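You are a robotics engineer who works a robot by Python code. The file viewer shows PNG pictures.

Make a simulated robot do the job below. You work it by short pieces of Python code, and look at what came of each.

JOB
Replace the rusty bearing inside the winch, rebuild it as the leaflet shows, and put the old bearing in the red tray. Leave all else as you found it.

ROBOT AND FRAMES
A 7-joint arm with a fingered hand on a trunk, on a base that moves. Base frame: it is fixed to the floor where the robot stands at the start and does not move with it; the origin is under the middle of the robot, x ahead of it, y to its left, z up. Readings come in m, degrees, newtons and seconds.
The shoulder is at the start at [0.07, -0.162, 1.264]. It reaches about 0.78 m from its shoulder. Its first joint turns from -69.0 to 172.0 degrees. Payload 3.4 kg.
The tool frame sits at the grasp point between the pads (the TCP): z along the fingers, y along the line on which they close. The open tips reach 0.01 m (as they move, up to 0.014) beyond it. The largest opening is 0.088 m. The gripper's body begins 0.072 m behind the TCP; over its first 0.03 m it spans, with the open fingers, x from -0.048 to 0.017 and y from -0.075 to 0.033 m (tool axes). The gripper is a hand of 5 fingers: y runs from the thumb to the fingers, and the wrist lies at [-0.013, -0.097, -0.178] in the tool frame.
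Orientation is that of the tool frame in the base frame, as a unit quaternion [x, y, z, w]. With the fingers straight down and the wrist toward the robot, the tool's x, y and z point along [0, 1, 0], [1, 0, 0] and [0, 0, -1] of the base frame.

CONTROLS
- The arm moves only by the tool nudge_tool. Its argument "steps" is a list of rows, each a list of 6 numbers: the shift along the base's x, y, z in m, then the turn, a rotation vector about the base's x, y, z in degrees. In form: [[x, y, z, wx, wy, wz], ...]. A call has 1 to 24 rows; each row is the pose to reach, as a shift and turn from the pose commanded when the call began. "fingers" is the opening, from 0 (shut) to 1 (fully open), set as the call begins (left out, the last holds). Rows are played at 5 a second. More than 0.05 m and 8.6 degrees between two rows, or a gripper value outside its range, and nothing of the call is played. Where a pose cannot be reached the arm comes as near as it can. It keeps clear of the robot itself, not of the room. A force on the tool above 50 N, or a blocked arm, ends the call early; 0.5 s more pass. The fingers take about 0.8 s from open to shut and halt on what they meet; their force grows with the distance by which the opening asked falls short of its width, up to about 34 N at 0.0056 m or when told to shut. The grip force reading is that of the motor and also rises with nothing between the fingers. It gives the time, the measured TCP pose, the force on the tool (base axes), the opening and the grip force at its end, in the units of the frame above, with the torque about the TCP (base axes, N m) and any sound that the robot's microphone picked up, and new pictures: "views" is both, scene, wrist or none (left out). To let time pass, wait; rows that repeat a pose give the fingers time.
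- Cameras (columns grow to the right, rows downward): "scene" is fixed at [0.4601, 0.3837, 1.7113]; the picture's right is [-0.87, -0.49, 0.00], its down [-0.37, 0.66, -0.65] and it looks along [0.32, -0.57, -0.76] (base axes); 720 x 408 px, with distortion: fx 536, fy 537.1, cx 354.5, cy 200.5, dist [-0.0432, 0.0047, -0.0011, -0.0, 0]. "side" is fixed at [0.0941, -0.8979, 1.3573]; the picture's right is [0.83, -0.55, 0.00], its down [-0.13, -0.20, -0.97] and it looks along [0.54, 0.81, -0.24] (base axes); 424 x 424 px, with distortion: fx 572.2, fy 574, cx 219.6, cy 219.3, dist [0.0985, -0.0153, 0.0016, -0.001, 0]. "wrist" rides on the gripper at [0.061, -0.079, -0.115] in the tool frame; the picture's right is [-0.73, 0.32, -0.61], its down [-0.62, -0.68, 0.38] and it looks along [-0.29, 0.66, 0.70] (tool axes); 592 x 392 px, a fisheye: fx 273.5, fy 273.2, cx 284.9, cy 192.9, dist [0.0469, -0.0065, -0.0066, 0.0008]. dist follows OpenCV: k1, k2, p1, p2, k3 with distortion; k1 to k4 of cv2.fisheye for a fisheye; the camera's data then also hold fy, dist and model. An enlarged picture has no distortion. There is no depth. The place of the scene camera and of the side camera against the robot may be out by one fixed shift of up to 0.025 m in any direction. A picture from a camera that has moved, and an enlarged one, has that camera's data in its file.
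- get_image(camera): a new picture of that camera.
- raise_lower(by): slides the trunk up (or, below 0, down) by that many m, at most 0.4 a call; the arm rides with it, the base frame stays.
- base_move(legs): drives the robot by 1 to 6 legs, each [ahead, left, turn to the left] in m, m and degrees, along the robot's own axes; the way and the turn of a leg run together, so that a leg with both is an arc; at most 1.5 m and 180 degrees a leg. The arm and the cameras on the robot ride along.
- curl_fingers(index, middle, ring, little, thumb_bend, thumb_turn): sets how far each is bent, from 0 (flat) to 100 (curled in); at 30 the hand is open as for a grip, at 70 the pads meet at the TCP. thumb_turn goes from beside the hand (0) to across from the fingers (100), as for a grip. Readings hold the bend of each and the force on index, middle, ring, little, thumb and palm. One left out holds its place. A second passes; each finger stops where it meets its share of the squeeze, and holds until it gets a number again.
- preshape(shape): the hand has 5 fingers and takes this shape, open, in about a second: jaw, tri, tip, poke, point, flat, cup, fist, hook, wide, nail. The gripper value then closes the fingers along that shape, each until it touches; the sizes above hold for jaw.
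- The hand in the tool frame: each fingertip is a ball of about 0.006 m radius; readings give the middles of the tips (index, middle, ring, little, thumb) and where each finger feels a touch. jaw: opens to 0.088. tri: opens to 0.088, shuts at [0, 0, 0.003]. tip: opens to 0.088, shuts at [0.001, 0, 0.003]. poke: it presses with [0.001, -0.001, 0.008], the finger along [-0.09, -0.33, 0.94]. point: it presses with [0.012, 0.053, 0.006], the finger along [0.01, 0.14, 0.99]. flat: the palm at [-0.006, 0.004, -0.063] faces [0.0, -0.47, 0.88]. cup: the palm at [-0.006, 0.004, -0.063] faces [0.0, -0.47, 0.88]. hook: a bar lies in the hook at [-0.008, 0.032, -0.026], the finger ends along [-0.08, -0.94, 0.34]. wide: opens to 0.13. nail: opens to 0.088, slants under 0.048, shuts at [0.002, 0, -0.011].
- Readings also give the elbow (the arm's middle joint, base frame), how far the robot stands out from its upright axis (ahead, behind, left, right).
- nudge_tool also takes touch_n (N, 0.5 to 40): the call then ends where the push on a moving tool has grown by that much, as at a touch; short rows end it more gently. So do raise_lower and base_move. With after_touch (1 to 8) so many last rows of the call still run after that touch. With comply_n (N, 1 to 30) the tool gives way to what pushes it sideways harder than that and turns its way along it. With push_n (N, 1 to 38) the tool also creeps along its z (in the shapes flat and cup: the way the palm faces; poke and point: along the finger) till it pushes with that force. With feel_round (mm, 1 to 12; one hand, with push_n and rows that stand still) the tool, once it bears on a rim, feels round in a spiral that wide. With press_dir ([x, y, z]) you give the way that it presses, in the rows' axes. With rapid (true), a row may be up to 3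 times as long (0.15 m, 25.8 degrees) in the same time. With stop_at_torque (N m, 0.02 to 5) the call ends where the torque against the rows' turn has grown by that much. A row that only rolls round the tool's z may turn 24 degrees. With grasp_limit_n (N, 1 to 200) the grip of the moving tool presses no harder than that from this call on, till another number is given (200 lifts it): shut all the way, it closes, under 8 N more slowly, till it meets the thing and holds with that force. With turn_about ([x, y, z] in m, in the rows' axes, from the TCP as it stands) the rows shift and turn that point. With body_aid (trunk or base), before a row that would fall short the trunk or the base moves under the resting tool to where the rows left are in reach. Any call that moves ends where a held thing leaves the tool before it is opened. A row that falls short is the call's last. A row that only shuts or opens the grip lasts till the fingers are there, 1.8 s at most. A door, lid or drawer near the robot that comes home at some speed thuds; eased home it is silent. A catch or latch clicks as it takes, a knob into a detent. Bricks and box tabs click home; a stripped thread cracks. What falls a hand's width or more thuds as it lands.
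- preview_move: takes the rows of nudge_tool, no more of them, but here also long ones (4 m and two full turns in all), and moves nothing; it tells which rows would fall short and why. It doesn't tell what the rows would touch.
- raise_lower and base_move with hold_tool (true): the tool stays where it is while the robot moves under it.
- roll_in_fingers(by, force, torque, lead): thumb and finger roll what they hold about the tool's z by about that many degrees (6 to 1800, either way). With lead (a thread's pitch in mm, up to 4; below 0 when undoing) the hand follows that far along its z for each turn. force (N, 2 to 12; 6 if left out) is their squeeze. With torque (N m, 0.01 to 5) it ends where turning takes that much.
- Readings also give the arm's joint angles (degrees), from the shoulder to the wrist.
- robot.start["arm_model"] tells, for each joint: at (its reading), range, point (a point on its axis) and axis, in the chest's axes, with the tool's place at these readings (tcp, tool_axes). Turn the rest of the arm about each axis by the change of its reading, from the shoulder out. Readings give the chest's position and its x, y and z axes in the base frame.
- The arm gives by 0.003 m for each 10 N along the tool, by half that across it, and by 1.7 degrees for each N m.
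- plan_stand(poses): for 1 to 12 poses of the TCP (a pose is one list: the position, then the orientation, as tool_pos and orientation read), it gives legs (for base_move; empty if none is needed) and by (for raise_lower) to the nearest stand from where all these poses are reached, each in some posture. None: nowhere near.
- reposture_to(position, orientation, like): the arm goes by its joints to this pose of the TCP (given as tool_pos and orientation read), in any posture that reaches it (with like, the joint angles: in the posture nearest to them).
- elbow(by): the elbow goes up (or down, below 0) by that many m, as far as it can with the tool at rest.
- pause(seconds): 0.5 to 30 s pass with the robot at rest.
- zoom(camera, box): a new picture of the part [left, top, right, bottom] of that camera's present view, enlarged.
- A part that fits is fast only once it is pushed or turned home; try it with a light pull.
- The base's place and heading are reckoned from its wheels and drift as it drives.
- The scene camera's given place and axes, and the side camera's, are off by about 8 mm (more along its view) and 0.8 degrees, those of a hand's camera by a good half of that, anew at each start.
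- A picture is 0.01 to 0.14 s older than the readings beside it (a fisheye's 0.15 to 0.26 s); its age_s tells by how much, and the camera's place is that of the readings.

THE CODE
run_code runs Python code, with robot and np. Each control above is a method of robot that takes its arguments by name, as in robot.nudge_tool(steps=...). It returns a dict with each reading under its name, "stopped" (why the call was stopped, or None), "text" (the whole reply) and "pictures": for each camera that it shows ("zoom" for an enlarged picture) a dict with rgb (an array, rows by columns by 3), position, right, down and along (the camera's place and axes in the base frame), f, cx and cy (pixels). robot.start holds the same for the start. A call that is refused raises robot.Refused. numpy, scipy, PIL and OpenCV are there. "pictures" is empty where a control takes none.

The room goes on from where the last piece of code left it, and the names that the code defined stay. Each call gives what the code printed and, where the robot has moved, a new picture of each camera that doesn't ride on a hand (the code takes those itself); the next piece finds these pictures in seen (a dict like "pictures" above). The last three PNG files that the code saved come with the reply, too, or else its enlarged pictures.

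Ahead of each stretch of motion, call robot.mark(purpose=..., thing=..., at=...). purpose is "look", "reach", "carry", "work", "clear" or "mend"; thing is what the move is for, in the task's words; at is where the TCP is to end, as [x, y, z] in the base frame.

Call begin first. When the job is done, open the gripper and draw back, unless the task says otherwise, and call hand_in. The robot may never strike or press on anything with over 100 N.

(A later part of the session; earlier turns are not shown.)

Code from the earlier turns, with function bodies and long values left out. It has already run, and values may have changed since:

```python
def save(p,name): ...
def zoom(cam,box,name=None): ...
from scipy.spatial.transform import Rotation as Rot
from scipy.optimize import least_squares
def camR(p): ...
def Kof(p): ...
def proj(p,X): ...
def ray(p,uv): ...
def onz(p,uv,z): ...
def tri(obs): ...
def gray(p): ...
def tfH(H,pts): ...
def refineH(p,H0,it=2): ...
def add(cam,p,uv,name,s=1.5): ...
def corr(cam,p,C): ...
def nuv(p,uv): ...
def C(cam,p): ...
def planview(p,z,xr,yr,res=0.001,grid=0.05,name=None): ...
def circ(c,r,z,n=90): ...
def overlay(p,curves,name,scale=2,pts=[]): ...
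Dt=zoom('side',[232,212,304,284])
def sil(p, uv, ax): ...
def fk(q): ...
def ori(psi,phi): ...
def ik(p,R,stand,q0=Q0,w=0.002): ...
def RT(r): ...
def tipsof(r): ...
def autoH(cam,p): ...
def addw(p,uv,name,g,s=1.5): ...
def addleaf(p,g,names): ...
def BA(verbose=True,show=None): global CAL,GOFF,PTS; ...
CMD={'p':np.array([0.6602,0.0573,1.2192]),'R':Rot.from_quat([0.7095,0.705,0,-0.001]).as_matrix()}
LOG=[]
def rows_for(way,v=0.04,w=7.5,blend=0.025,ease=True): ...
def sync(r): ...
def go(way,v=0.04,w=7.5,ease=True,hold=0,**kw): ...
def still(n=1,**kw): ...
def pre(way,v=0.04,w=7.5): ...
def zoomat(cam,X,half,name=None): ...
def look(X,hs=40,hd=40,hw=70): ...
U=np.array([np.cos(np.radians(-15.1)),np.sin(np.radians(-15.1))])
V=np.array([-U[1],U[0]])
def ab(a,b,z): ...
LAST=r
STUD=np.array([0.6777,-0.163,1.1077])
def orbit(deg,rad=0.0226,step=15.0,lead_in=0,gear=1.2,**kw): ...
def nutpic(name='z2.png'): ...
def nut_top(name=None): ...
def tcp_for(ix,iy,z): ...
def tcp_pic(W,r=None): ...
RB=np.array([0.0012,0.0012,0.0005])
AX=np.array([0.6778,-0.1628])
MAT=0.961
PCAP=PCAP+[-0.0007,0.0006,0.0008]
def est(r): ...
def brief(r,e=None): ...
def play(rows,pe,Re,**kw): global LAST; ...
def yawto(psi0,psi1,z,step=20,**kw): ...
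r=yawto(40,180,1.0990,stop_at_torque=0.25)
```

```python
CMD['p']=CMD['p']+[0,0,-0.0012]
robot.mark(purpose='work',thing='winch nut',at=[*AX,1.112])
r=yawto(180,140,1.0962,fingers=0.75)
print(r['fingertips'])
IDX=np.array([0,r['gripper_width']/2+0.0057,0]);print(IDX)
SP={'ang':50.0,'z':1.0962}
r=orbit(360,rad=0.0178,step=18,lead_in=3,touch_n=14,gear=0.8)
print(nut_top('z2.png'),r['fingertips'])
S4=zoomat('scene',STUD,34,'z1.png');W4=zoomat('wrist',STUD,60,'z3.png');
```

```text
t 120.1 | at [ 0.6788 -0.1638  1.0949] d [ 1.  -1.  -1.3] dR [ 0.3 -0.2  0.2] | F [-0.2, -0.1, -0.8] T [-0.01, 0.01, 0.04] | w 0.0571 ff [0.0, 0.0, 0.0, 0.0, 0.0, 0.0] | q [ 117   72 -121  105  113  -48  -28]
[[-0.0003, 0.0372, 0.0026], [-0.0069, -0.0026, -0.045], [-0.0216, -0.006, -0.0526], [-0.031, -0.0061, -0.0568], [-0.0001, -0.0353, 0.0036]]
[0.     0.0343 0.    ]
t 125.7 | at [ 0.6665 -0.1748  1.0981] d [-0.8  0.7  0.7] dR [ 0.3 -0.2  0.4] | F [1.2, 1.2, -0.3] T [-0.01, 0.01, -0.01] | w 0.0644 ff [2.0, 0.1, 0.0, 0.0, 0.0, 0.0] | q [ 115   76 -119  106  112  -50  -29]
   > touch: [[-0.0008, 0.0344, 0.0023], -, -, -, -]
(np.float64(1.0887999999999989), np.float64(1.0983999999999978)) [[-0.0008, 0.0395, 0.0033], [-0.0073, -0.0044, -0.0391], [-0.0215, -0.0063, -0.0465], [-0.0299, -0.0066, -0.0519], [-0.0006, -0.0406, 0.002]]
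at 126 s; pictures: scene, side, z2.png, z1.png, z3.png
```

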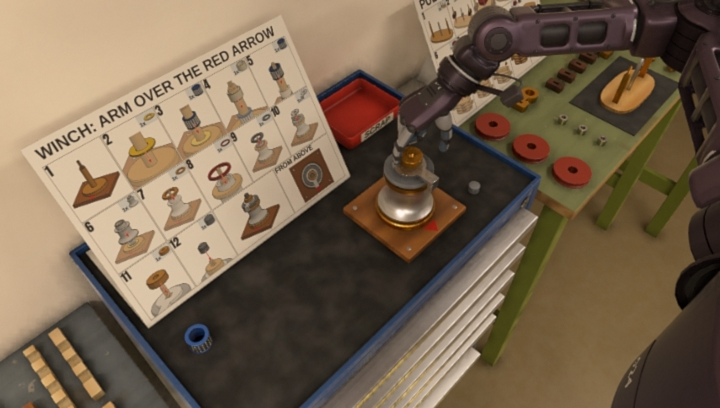

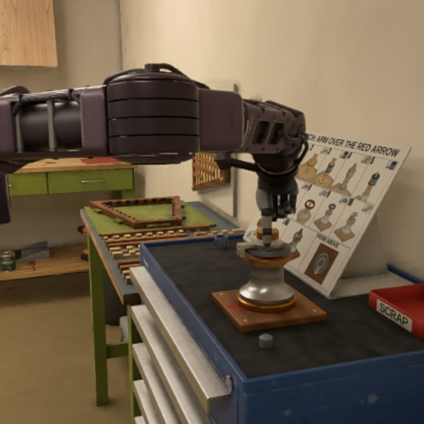

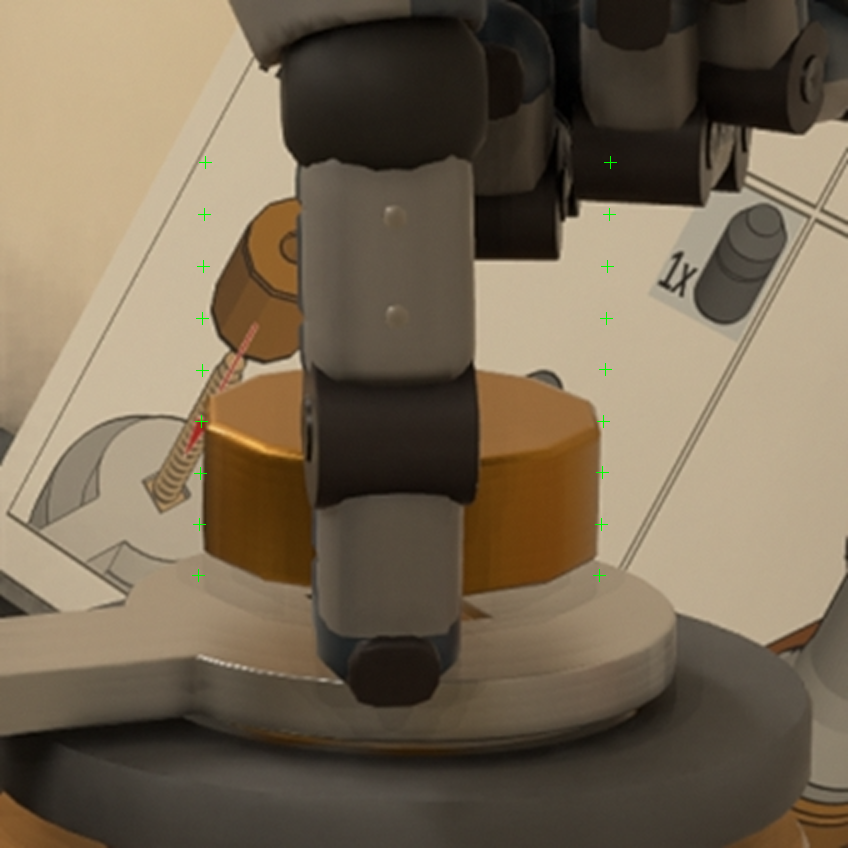

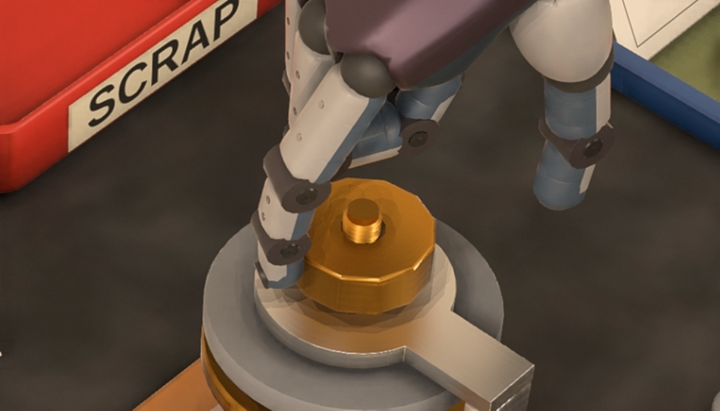

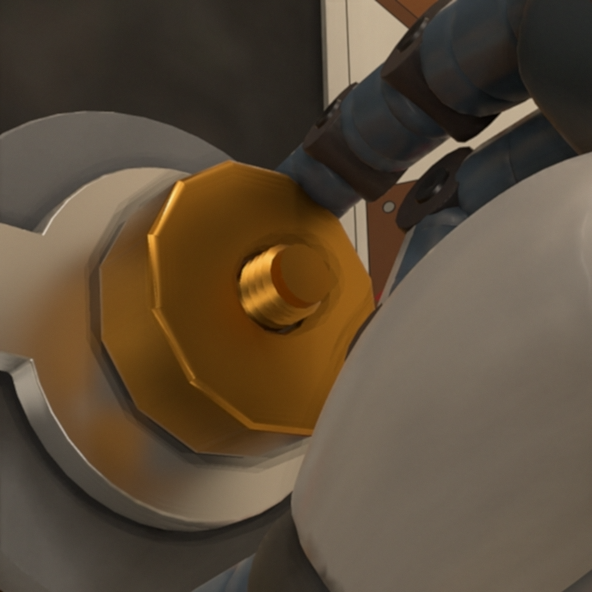

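```python
robot.mark(purpose='reach',thing='winch nut',at=[*AX,1.0975])
r=go([(np.r_[AX,1.0975],ori(95,90))],v=0.01,w=8.4,fingers=0.58)
r=still(fingers=0.0,grasp_limit_n=10)
robot.mark(purpose='work',thing='winch nut',at=[*AX,1.125])
r=go([(np.r_[AX,1.0985],ori(125,90)),(np.r_[AX,1.1015],ori(150,90))],w=8.4,hold=2)
print(nut_top('z2.png'),r['fingertips'])
S4=zoomat('scene',STUD,34,'z1.png');W4=zoomat('wrist',STUD,60,'z3.png');
```

```text
t 127.4 | at [ 0.6763 -0.1628  1.0972] d [-1.5 -0.  -0.3] dR [ 0.2 -0.2  0.1] | F [-0.4, 0.9, 0.1] T [-0.02, -0.01, 0.01] | w 0.0498 ff [0.0, 0.0, 0.0, 0.1, 0.0, 0.0] | q [ 116   73 -119  122   65  -56   52]
t 129.0 | at [ 0.6768 -0.1627  1.0969] d [-1.   0.1 -0.6] dR [ 0.2 -0.2  0.3] | F [1.5, -0.4, 0.6] T [0.0, 0.01, 0.01] | w 0.0317 ff [8.9, 0.0, 0.0, 0.0, 8.3, 0.0] | q [ 116   73 -120  122   66  -56   52]
   > mean force: [0.05, -0.05, 0.18]
   > touch: [[0.001, 0.0165, 0.0023], -, -, -, [-0.0007, -0.0181, 0.0024]]
t 131.3 | at [ 0.6779 -0.1623  1.1017] d [0.1 0.5 0.2] dR [ 0.6 -0.3  0.2] | F [-0.5, 0.9, -1.1] T [-0.02, 0.02, 0.01] | w 0.0316 ff [8.7, 0.1, 0.2, 0.1, 8.8, 0.1] | q [ 110   71 -114  100  120  -54  -42]
   > mean force: [-0.3, -0.06, -1.09]
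   > touch: [[-0.0001, 0.0177, 0.0022], -, -, -, [-0.0008, -0.0192, 0.0022]]
(np.float64(1.0929999999999984), np.float64(1.1043999999999972)) [[0.0, 0.0215, 0.0026], [-0.0078, -0.0019, -0.0497], [-0.021, -0.0035, -0.0551], [-0.0308, -0.0047, -0.0587], [-0.0001, -0.0218, 0.0013]]
at 131 s; pictures: scene, side, z2.png, z1.png, z3.png
```

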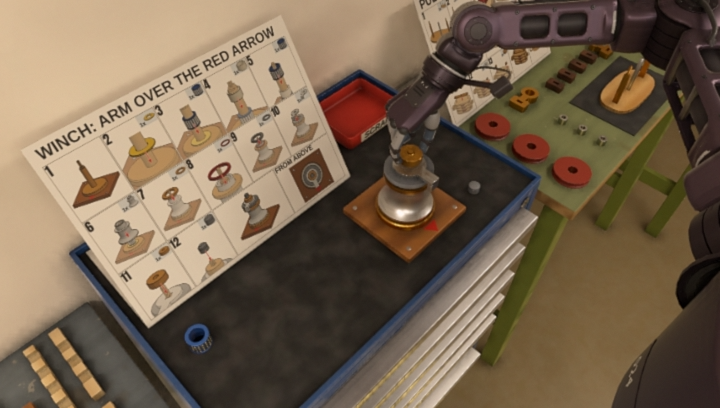

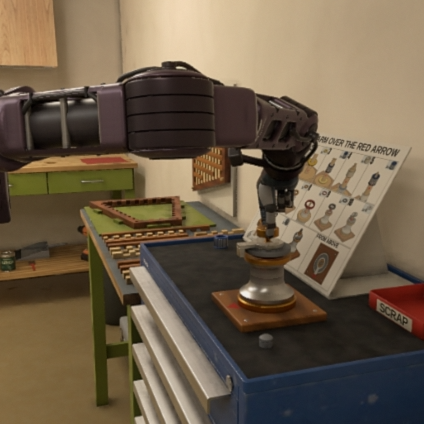

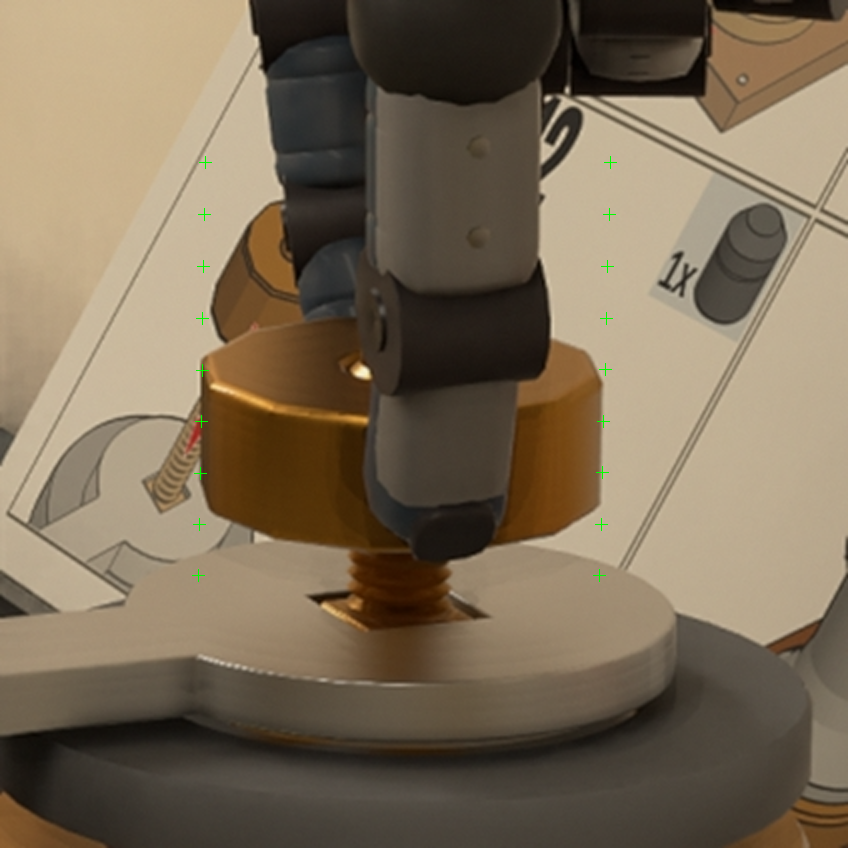

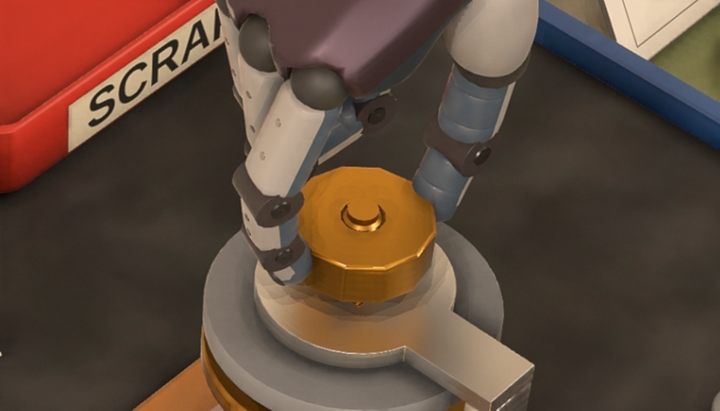

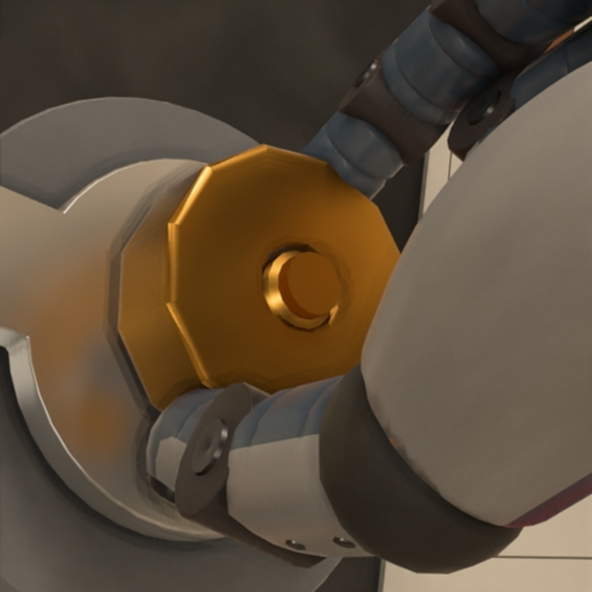

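```python
PNUT=ab(0.035,-0.135,MAT+0.0088)
robot.mark(purpose='carry',thing='winch nut',at=PNUT.tolist())
r=go([(np.r_[AX,1.126],None)],v=0.006,touch_n=6)
assert not r['stopped']
r=go([(np.r_[AX+[0,-0.02],1.130],None),(np.r_[PNUT[:2]+[0,0.03],1.115],ori(135,90)),(np.r_[PNUT[:2],1.05],ori(120,90)),(np.r_[PNUT[:2],0.979],None)],v=0.035)
r=go([(np.r_[PNUT[:2],0.963],None)],v=0.003,ease=False,touch_n=2.5)
PNUT=CMD['p'].copy()
Dt2=zoom('side',[232,212,304,284],'z1.png');St2=zoom('scene',[355,135,475,205],'z2.png');zoomat('side',PNUT,35,'z3.png');
```

```text
t 132.9 | at [ 0.6764 -0.1622  1.1267] d [-1.4  0.6  0.7] dR [ 0.6 -0.3  0.2] | F [0.9, 0.5, -1.2] T [0.02, 0.0, -0.02] | w 0.0316 ff [8.8, 0.1, 0.0, 0.0, 8.8, 0.1] | q [ 112   71 -112  100  120  -58  -40]
   > touch: [[-0.0005, 0.0171, 0.0035], -, -, -, [-0.0016, -0.0184, 0.0019]]
t 135.7 | at [ 0.6761 -0.3028  0.9787] d [-0.3 -0.5 -0.3] dR [ 0.3 -0.2  0.2] | F [0.7, 0.0, -1.4] T [0.0, 0.0, 0.0] | w 0.0305 ff [8.6, 0.0, 0.0, 0.1, 8.5, 0.0] | q [  91   79 -115   87  117  -34  -40]
   > touch: [[0.0004, 0.0176, 0.0036], -, -, -, [-0.0013, -0.0179, 0.0019]]
t 137.4 | at [ 0.6755 -0.3023  0.971 ] d [-0.9 -0.1 -0. ] dR [ 0.3 -0.2  0.2] | F [0.4, 0.2, 0.0] T [-0.03, 0.03, 0.03] | w 0.03 ff [8.7, 0.0, 0.1, 0.0, 8.7, 0.0] | q [  89   79 -114   86  118  -33  -42]
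   > touch: [[0.0004, 0.0171, 0.0024], -, -, -, [0.0002, -0.0182, 0.003]]
   > stopped in row 6: the force on the tool changed by as much as was asked; the commanded pose now lies on the row's line, as far along as the tool got
at 137 s; pictures: scene, side, z1.png, z2.png, z3.png
```

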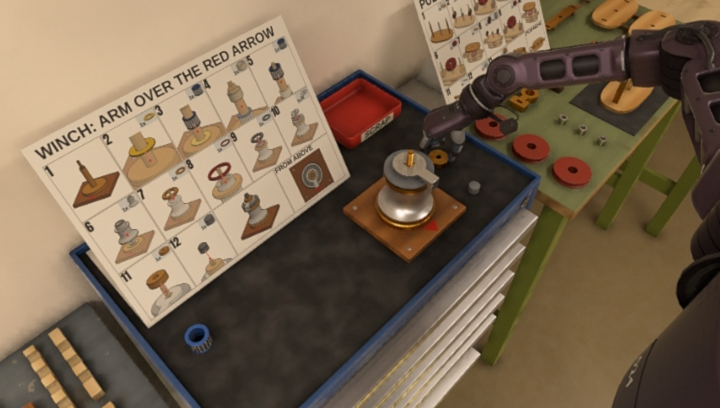

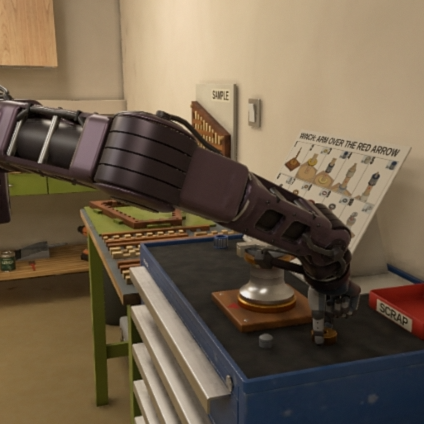

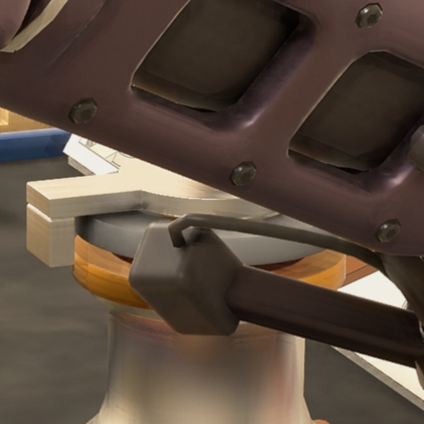

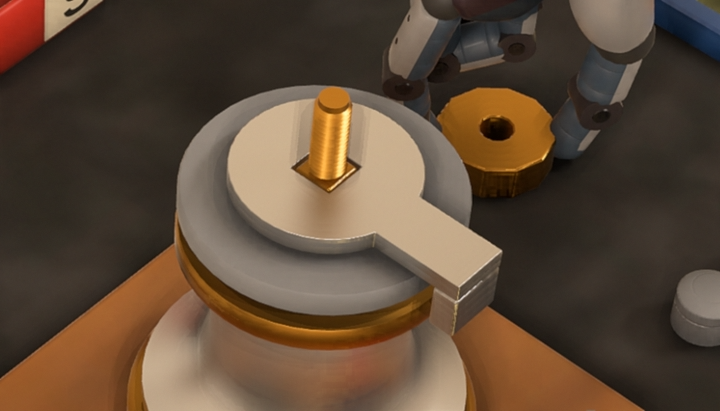

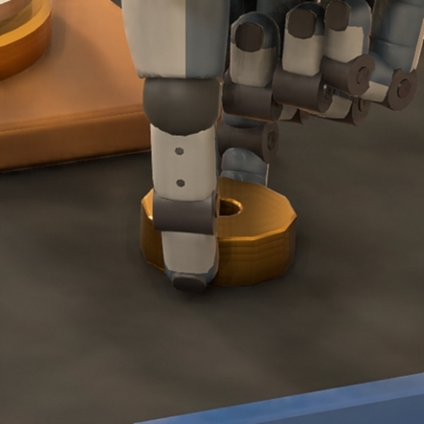

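```python
G=dict(arm=(0.026,1.0818),armb=(0.026,1.0758),grey=(0.039,1.0738),greyb=(0.039,1.0658),br=(0.039,1.0598),brb=(0.039,1.0518))
def tabpts(c,z,ang=164.9,r0=0.025,r1=0.06,w=0.008):
    t=np.array([np.cos(np.radians(ang)),np.sin(np.radians(ang))]);n=np.array([-t[1],t[0]])
    return np.array([np.r_[c+t*a+n*b,z] for a,b in [(a,s*w) for a in np.linspace(r0,r1,14) for s in (-1,1)]+[(r1,b) for b in np.linspace(-w,w,7)]])
cur=[circ(AX,*v,n=50) for v in G.values()]+[tabpts(AX,1.0818),tabpts(AX,1.0618,r0=0.052)]
overlay(C('side',Dt),cur,'z1.png',2);overlay(C('scene',St2),cur,'z2.png',2)
q=C('scene',St2)
for n,uv in dict(h1=(291,168),h2=(329,193),h3=(362,168),t1=(459,290),t2=(502,253),n1=(376,234),n2=(423,198)).items():
    X=onz(q,uv,1.0818)[0][:2]-AX;print(n,np.round([X@U*1000,X@V*1000],1))
print('nut',onz(q,(497,128),MAT+0.012),PNUT)
```

```text
h1 [6.5 6.3]
h2 [-6.6  6.2]
h3 [-6.8 -6.8]
t1 [-52.5   8.8]
t2 [-52.3  -8.9]
n1 [-24.8   8.8]
n2 [-25.3  -9.7]
nut [[ 0.6764 -0.3042  0.973 ]] [ 0.6764 -0.3023  0.971 ]
at 137 s; pictures: z1.png, z2.png
```

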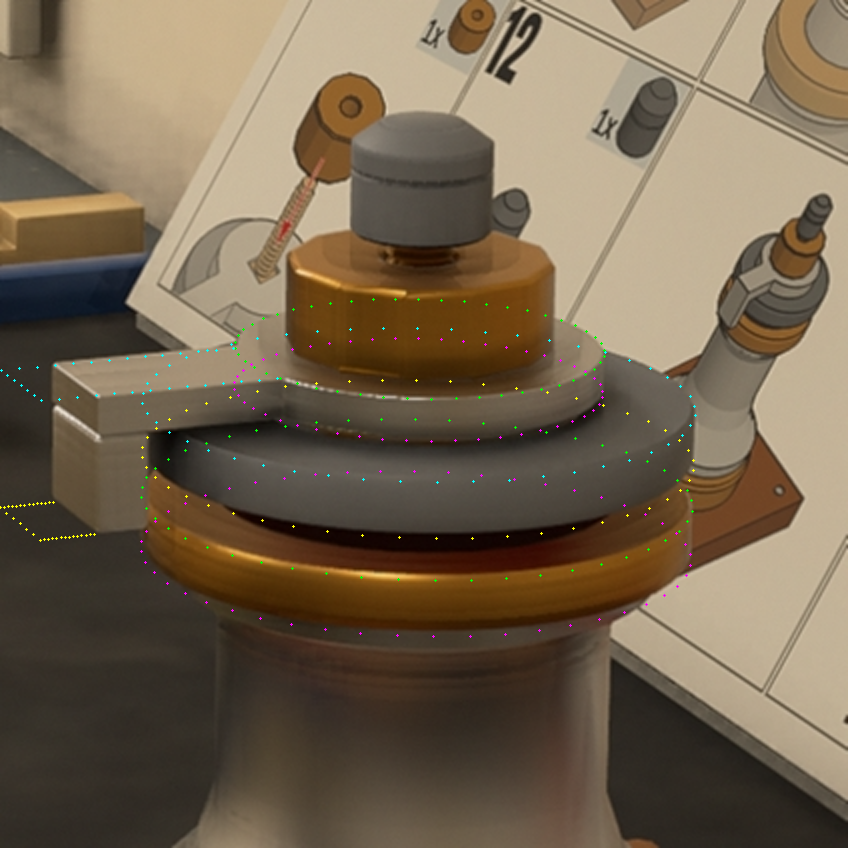

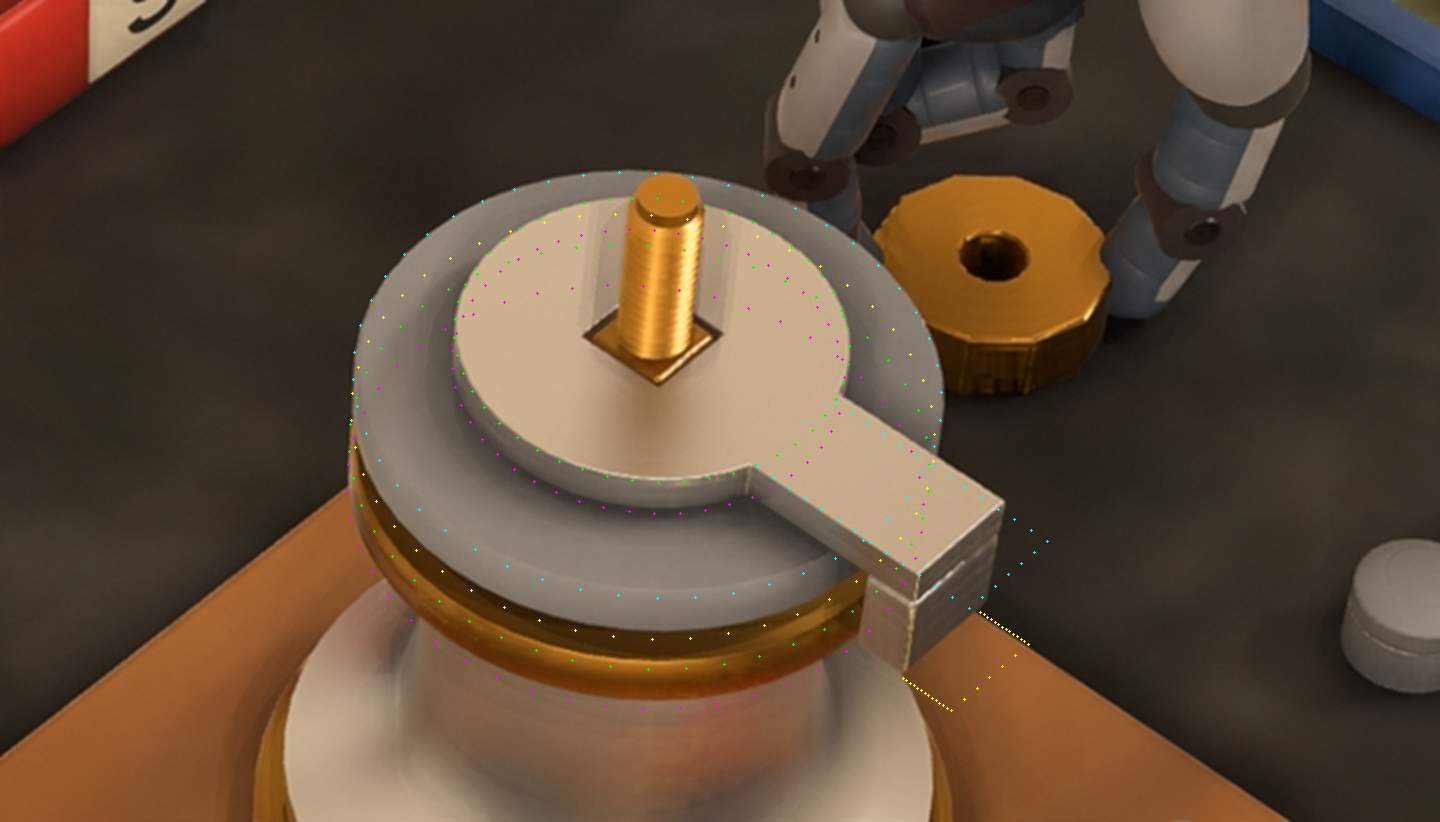

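```python
robot.mark(purpose='clear',thing='winch nut',at=(PNUT+[0,0,0.04]).tolist())
r=still(fingers=0.62)
robot.mark(purpose='reach',thing='winch arm',at=[*AX,1.084])
r=go([(PNUT+[0,0,0.08],None),(np.r_[PNUT[:2]+[0,0.03],1.12],None),(np.r_[AX+[0,-0.03],1.132],ori(125,90)),(np.r_[AX,1.128],None)],v=0.04,fingers=0.72)
r=robot.preshape(shape='tri');LAST=r;print(r['fingertips'],r['bend'],r['gripper_width'])
r=go([(np.r_[AX,1.091],None)],v=0.015,fingers=0.72)
print(r['fingertips'],r['gripper_width'])
S3,D3,W3=look(np.r_[AX,1.09],hs=34,hd=35,hw=80)
```

```text
t 138.9 | at [ 0.6755 -0.3024  0.9709] d [-0.9 -0.2 -0.1] dR [ 0.3 -0.2  0.2] | F [0.2, 0.7, -0.5] T [0.01, -0.02, -0.02] | w 0.0552 ff [0.0, 0.0, 0.0, 0.0, 0.1, 0.0] | q [  89   79 -114   86  118  -33  -42]
   > mean force: [0.06, 0.0, -0.02]
t 141.5 | at [ 0.6776 -0.1631  1.127 ] d [-0.2 -0.3 -1. ] dR [ 0.3 -0.3  0.3] | F [0.2, -0.6, 0.0] T [0.0, -0.03, 0.0] | w 0.0628 ff [0.0, 0.0, 0.1, 0.1, 0.1, 0.1] | q [ 107   75 -104  111   95  -54    0]
[[0.0078, 0.0491, 0.0014], [-0.0081, 0.0478, 0.0039], [-0.0208, -0.0062, -0.0468], [-0.0295, -0.0065, -0.052], [-0.001, -0.0491, 0.0006]] [31.0, 32.0, 95.0, 96.0, 34.0, 97.0] 0.0804
t 143.6 | at [ 0.6773 -0.1631  1.0893] d [-0.5 -0.3 -1.7] dR [ 0.3 -0.3  0.3] | F [-0.9, 0.3, -0.9] T [0.01, 0.0, -0.03] | w 0.0623 ff [0.1, 0.0, 0.0, 0.0, 0.0, 0.0] | q [ 102   76 -106  112   91  -48    0]
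[[0.0064, 0.0368, 0.0037], [-0.0072, 0.038, 0.0034], [-0.0208, -0.0062, -0.0468], [-0.0295, -0.0065, -0.052], [-0.0005, -0.0382, 0.0032]] 0.0623
at 144 s; pictures: scene, side, z1.png, z2.png, z3.png
```

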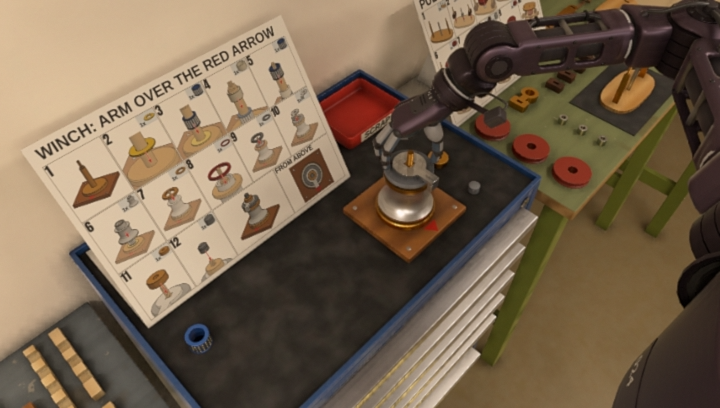

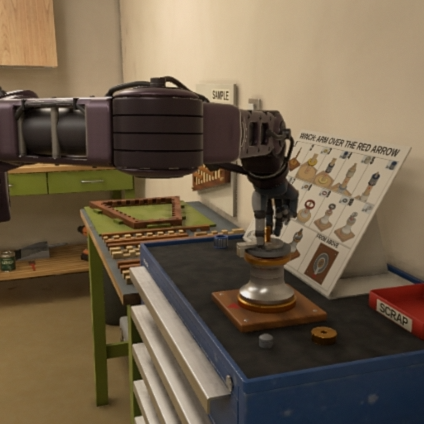

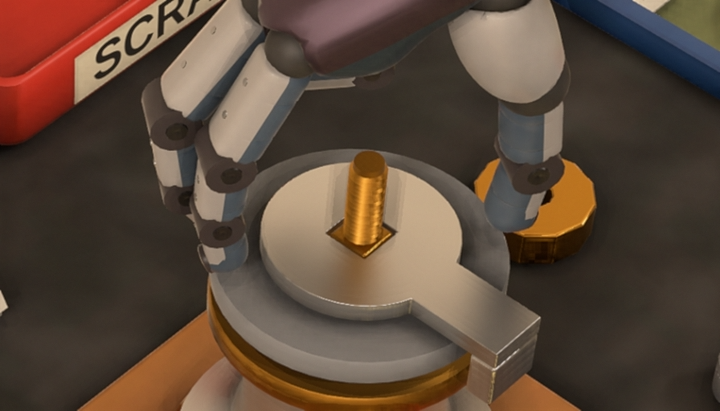

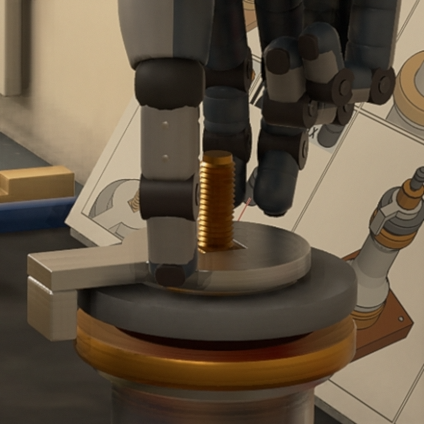

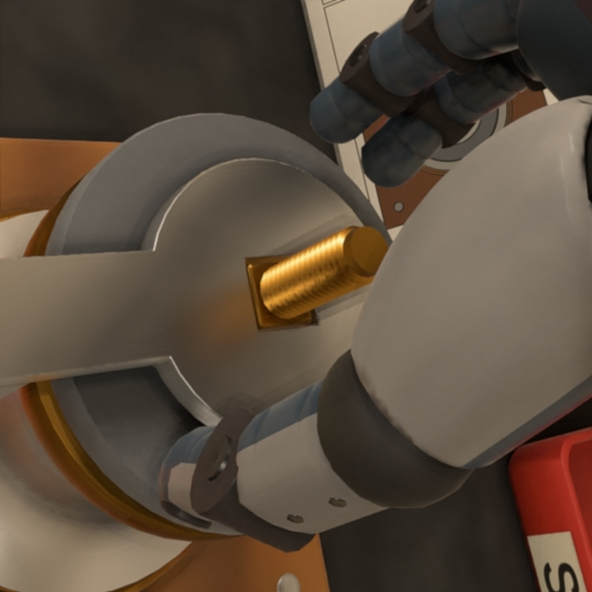

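```python
CMD['p']=CMD['p']+[-0.0004,-0.0002,-0.001];CMD['R']=Rot.from_rotvec(np.radians([0.3,-0.3,0.3])).as_matrix()@CMD['R']
r=go([(np.r_[AX,1.080],ori(125,90))],v=0.002,ease=False,touch_n=3,fingers=0.66)
r=still(fingers=0.0,grasp_limit_n=14)
print(r['fingertips']);ZARM=CMD['p'][2];print(CMD['p'])
S3,D3,W3=look(np.r_[AX,1.09],hs=34,hd=35,hw=80)
```

```text
t 145.5 | at [ 0.677  -0.1627  1.0823] d [-0.7  0.1 -0. ] dR [ 0.  -0.2  0.1] | F [0.3, -1.0, 3.8] T [0.02, -0.09, -0.03] | w 0.0581 ff [0.0, 2.3, 0.1, 0.0, 0.2, 0.0] | q [ 101   76 -106  112   90  -47    1]
   > touch: [-, [-0.0088, 0.035, 0.0095], -, -, -]
   > stopped in row 6: the force on the tool changed by as much as was asked; the commanded pose now lies on the row's line, as far along as the tool got
t 146.2 | at [ 0.6771 -0.1626  1.0827] d [-0.6  0.3  0.4] dR [0. 0. 0.] | F [1.2, 1.3, 1.4] T [0.02, -0.1, 0.01] | w 0.0476 ff [1.1, 2.7, 0.1, 0.0, 1.2, 0.0] | q [ 101   75 -106  112   90  -47    0]
   > mean force: [0.69, 0.08, 1.92]
   > touch: [[0.006, 0.0237, 0.0033], [-0.0085, 0.0272, 0.0073], -, -, [0.0, -0.0262, 0.0036]]
[[0.0076, 0.028, 0.004], [-0.0084, 0.0286, 0.0034], [-0.0216, -0.0059, -0.0468], [-0.0295, -0.0065, -0.052], [-0.0003, -0.0318, 0.0028]]
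[ 0.6777 -0.1628  1.0823]
at 146 s; pictures: scene, side, z1.png, z2.png, z3.png
```

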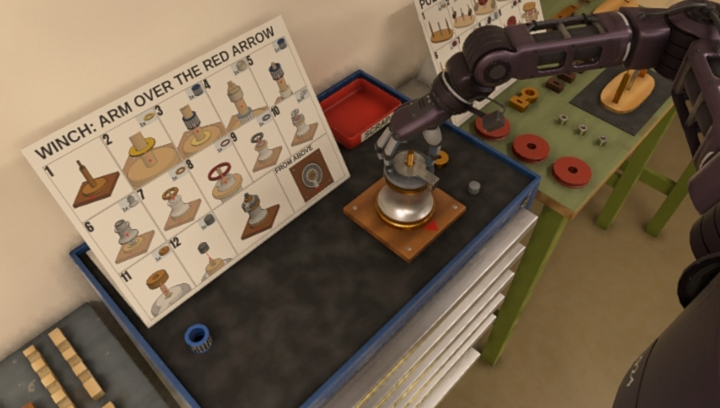

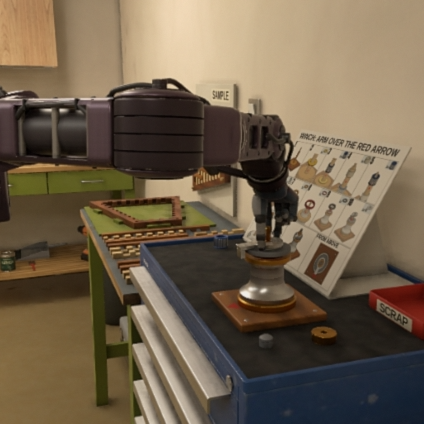

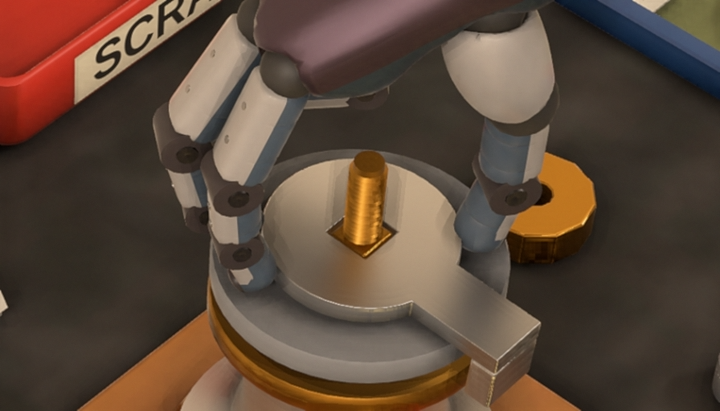

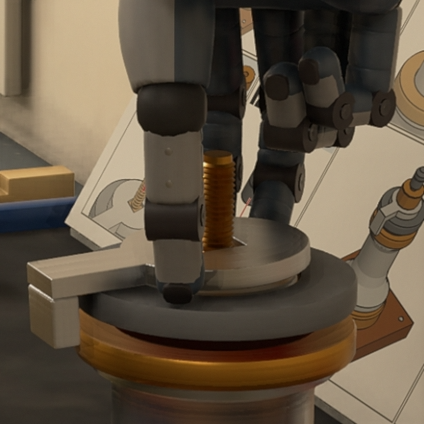

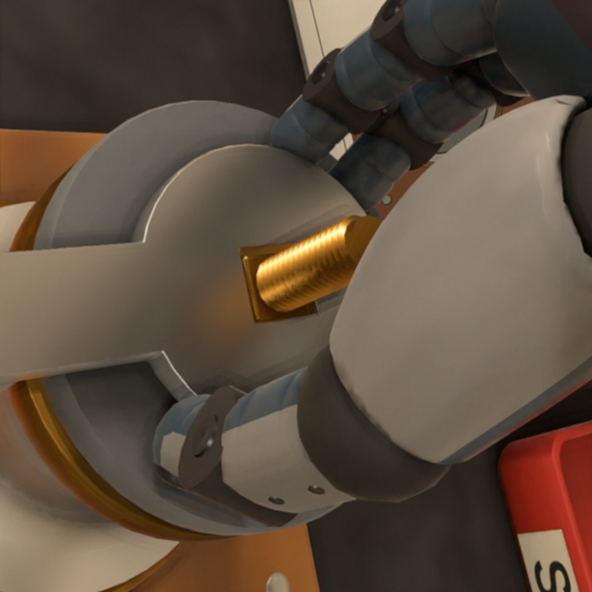

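```python
r=still(3,fingers=0.0)
print(r['fingertips'],r['gripper_force'])
S3,D3,W3=look(np.r_[AX,1.09],hs=34,hd=35,hw=80)
```

```text
t 147.2 | at [ 0.6769 -0.1627  1.0825] d [-0.9  0.1  0.2] dR [0. 0. 0.] | F [0.1, 1.0, 0.8] T [0.05, -0.04, 0.0] | w 0.0429 ff [7.5, 6.6, 0.1, 0.1, 12.9, 0.0] | q [ 101   75 -106  112   90  -47    1]
   > mean force: [0.09, 0.44, 1.0]
   > touch: [[0.007, 0.0251, 0.005], [-0.0069, 0.0244, 0.0028], -, -, [-0.0004, -0.0248, 0.0018]]
[[0.0071, 0.028, 0.0026], [-0.0087, 0.0285, 0.0032], [-0.0202, -0.0058, -0.0521], [-0.0301, -0.0069, -0.0574], [0.0009, -0.0298, 0.0013]] 13.9
at 147 s; pictures: scene, side, z1.png, z2.png, z3.png
```

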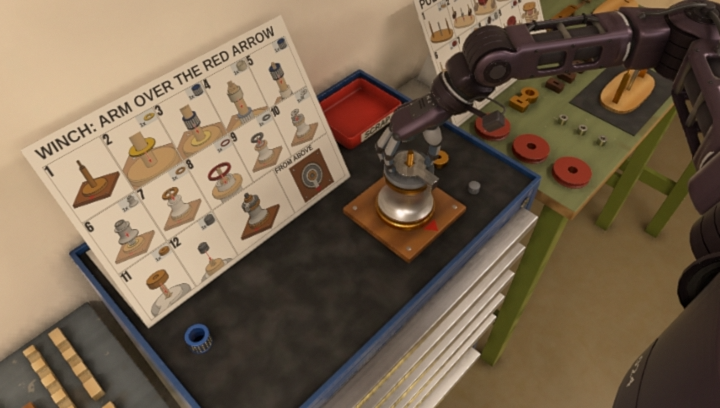

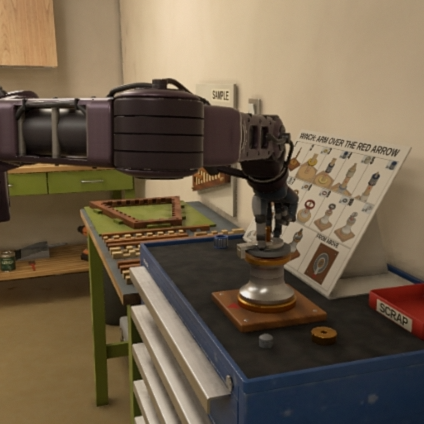

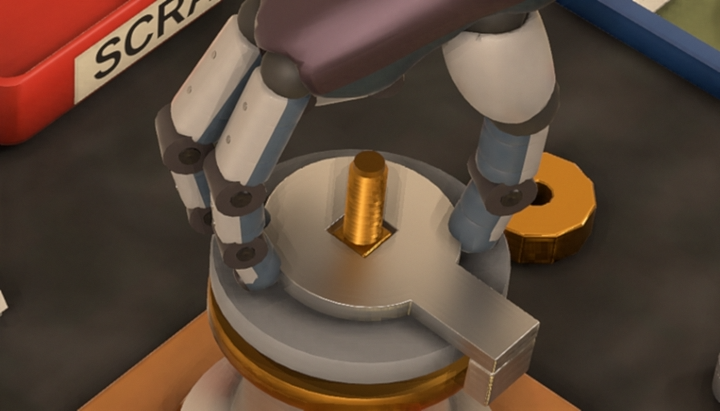

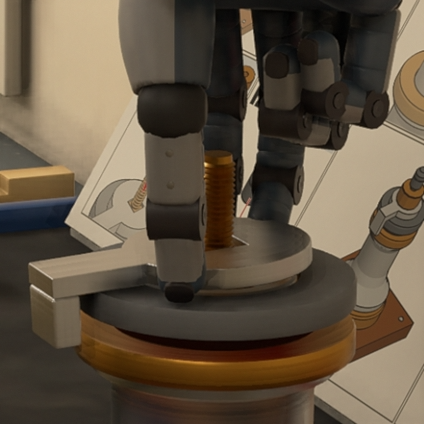

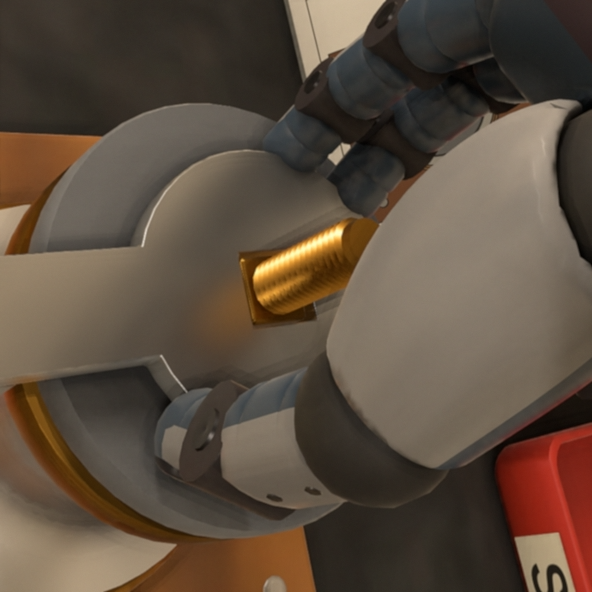

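```python
robot.mark(purpose='work',thing='winch arm',at=[*AX,1.125])
r=go([(np.r_[AX,1.125],None)],v=0.005,touch_n=7)
print(r['fingertips'])
S3,D3,W3=look(np.r_[AX,1.105],hs=40,hd=40,hw=90)
```

```text
t 149.5 | at [ 0.6782 -0.1619  1.1244] d [ 0.4  0.9 -0.6] dR [-0.   0.2  0. ] | F [0.0, 0.0, -0.8] T [0.05, -0.02, -0.02] | w 0.0348 ff [6.2, 6.7, 0.1, 0.0, 13.4, 0.1] | q [ 105   75 -102  111   94  -54    0]
   > touch: [[0.0058, 0.0212, 0.004], [-0.0071, 0.0214, 0.0038], -, -, [-0.0035, -0.0282, 0.0084]]
[[0.0088, 0.0238, 0.0027], [-0.0071, 0.0248, 0.0033], [-0.0211, -0.0048, -0.0553], [-0.031, -0.0055, -0.0583], [0.0007, -0.026, 0.0026]]
at 150 s; pictures: scene, side, z1.png, z2.png, z3.png
```

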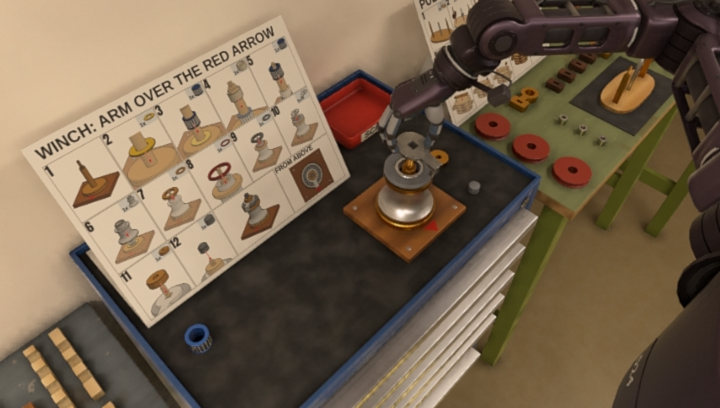

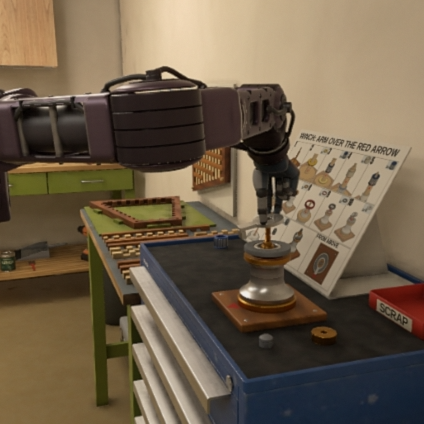

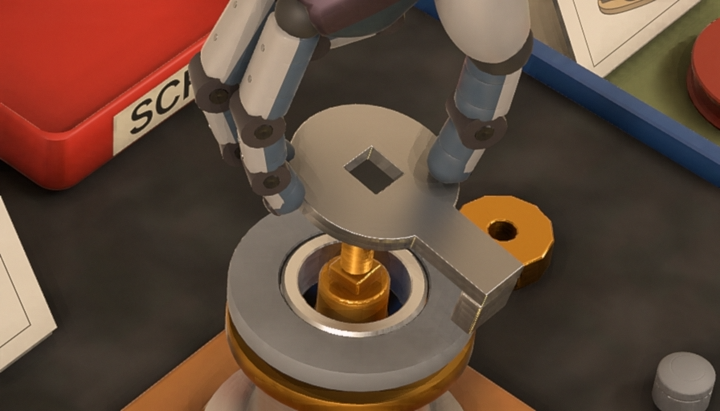

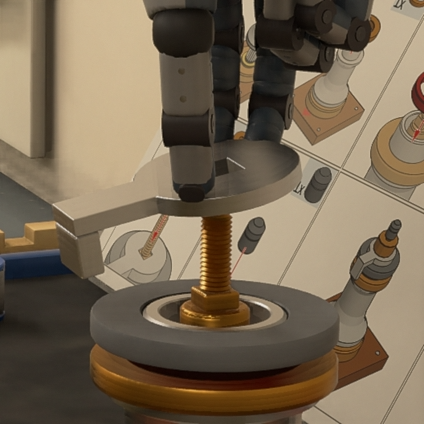

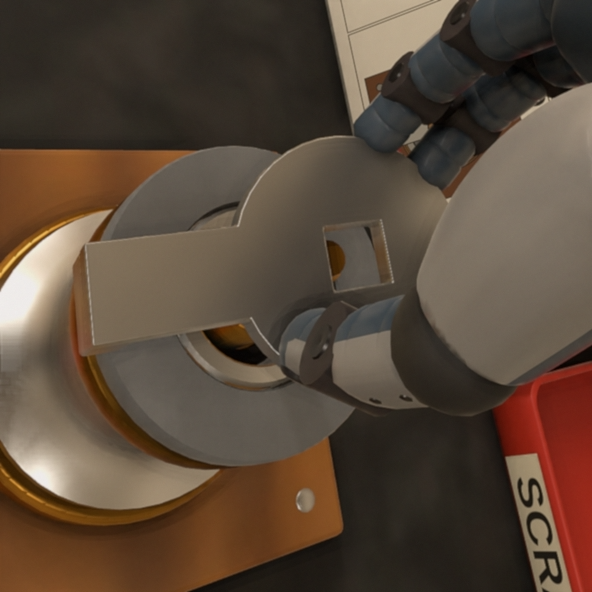

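```python
def Wc(W,r=None):
    "wrist picture placed at the best estimate of the hand in the camera frame"
    q=C('wrist',W);q['position']=q['position']+(LOG[-1][3]+CMD['p'])/2-tcp_pic(W,r);return q
AMOD=dict(hFL=(6.6,6.6),hNL=(-6.6,6.6),hNR=(-6.6,-6.6),hFR=(6.6,-6.6),tL=(-52.5,8.8),tR=(-52.5,-8.8),nL=(-24.6,8.8),nR=(-24.6,-8.8))
RU=np.array([[U[0],V[0],0],[U[1],V[1],0],[0,0,1]])
def fitarm(obs,x0):
    def f(x):
        R=RU@Rot.from_rotvec(np.radians(x[3:])).as_matrix()
        return np.concatenate([proj(p,x[:3]+R@np.r_[np.array(AMOD[n])/1000,0])[0]-uv for p,d in obs for n,uv in d.items()])
    s=least_squares(f,np.r_[x0,0,0,0],x_scale=[.001]*3+[1]*3);print('arm centre(top)',s.x[:3],'off axis mm',np.round((s.x[:2]-AX)*1000,1),'rot about U,V,z',s.x[3:].round(1),'rms',np.sqrt(np.mean(s.fun**2)).round(1));return s.x
x=fitarm([(C('scene',S3),dict(hFR=(371,146),hNR=(403,174),hNL=(377,195),hFL=(344,167),tL=(489,295),tR=(524,265),nL=(413,237),nR=(457,207))),
 (C('side',D3),dict(tL=(53,207),tR=(72,221))),
 (Wc(W3),dict(hNL=(323,226),hFL=(383,220),hFR=(393,283),hNR=(333,291),tL=(87,244),tR=(93,347),nL=(239,227),nR=(251,317)))],np.r_[AX,1.12])
p,R=RT(LAST);Ra=RU@Rot.from_rotvec(np.radians(x[3:])).as_matrix()
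for i in (0,1,4):
    t=Ra.T@(CMD['p']+R@np.array(LAST['fingertips'][i])-x[:3]);print(i,'tip in arm frame r,z mm',np.hypot(*t[:2])*1000,t[2]*1000)
zoomat('scene',np.r_[AX,1.07],17,'z1.png');
```

```text
arm centre(top) [ 0.6764 -0.1652  1.1203] off axis mm [-1.4 -2.4] rot about U,V,z [  2.2 -10.2   0.5] rms 1.4
0 tip in arm frame r,z mm 28.233425796042635 -0.7269153283654981
1 tip in arm frame r,z mm 27.804054865573928 -3.249621646871521
4 tip in arm frame r,z mm 22.952946517090027 5.643018447603331
at 150 s; pictures: z1.png
```

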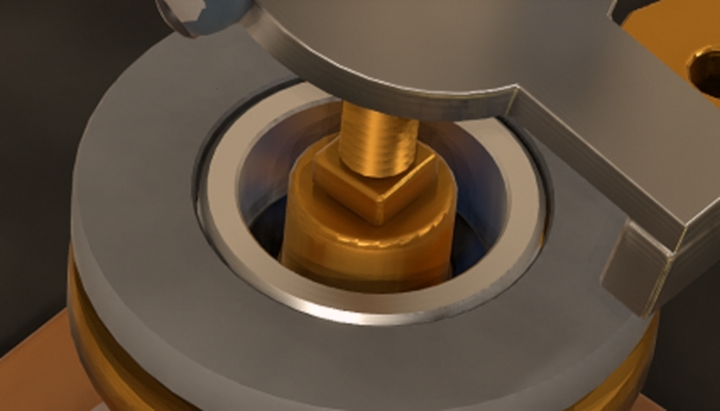

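```python
def move_obj(c,cn,dR):
    "tool pose that takes a held point c to cn and turns the thing by dR"
    return np.array(cn)+dR@(CMD['p']-np.array(c)),dR@CMD['R']
robot.mark(purpose='mend',thing='winch arm',at=[*AX,1.086])
dR=RU@Ra.T
p1,R1=move_obj(x[:3],np.r_[AX,1.1185],dR);print(p1)
r=go([(p1,R1)],v=0.005,w=4)
S3,D3,W3=look(np.r_[AX,1.105],hs=30,hd=35,hw=90)
print(r['fingertips'])
```

```text
[ 0.68   -0.1604  1.1229]
t 150.9 | at [ 0.6807 -0.1603  1.1235] d [0.7 0.1 0.6] dR [ 0.1  0.3 -0. ] | F [0.9, -0.7, -1.4] T [0.0, -0.01, -0.02] | w 0.0347 ff [6.2, 6.8, 0.0, 0.0, 13.2, 0.1] | q [ 105   69 -101  102  103  -63   -2]
   > touch: [[0.0059, 0.0213, 0.0043], [-0.0072, 0.0207, 0.0043], -, -, [-0.0034, -0.0279, 0.0085]]
[[0.0088, 0.0238, 0.0027], [-0.0071, 0.0248, 0.0033], [-0.0211, -0.0048, -0.0553], [-0.031, -0.0055, -0.0583], [0.0003, -0.0245, 0.0028]]
at 151 s; pictures: scene, side, z1.png, z2.png, z3.png
```

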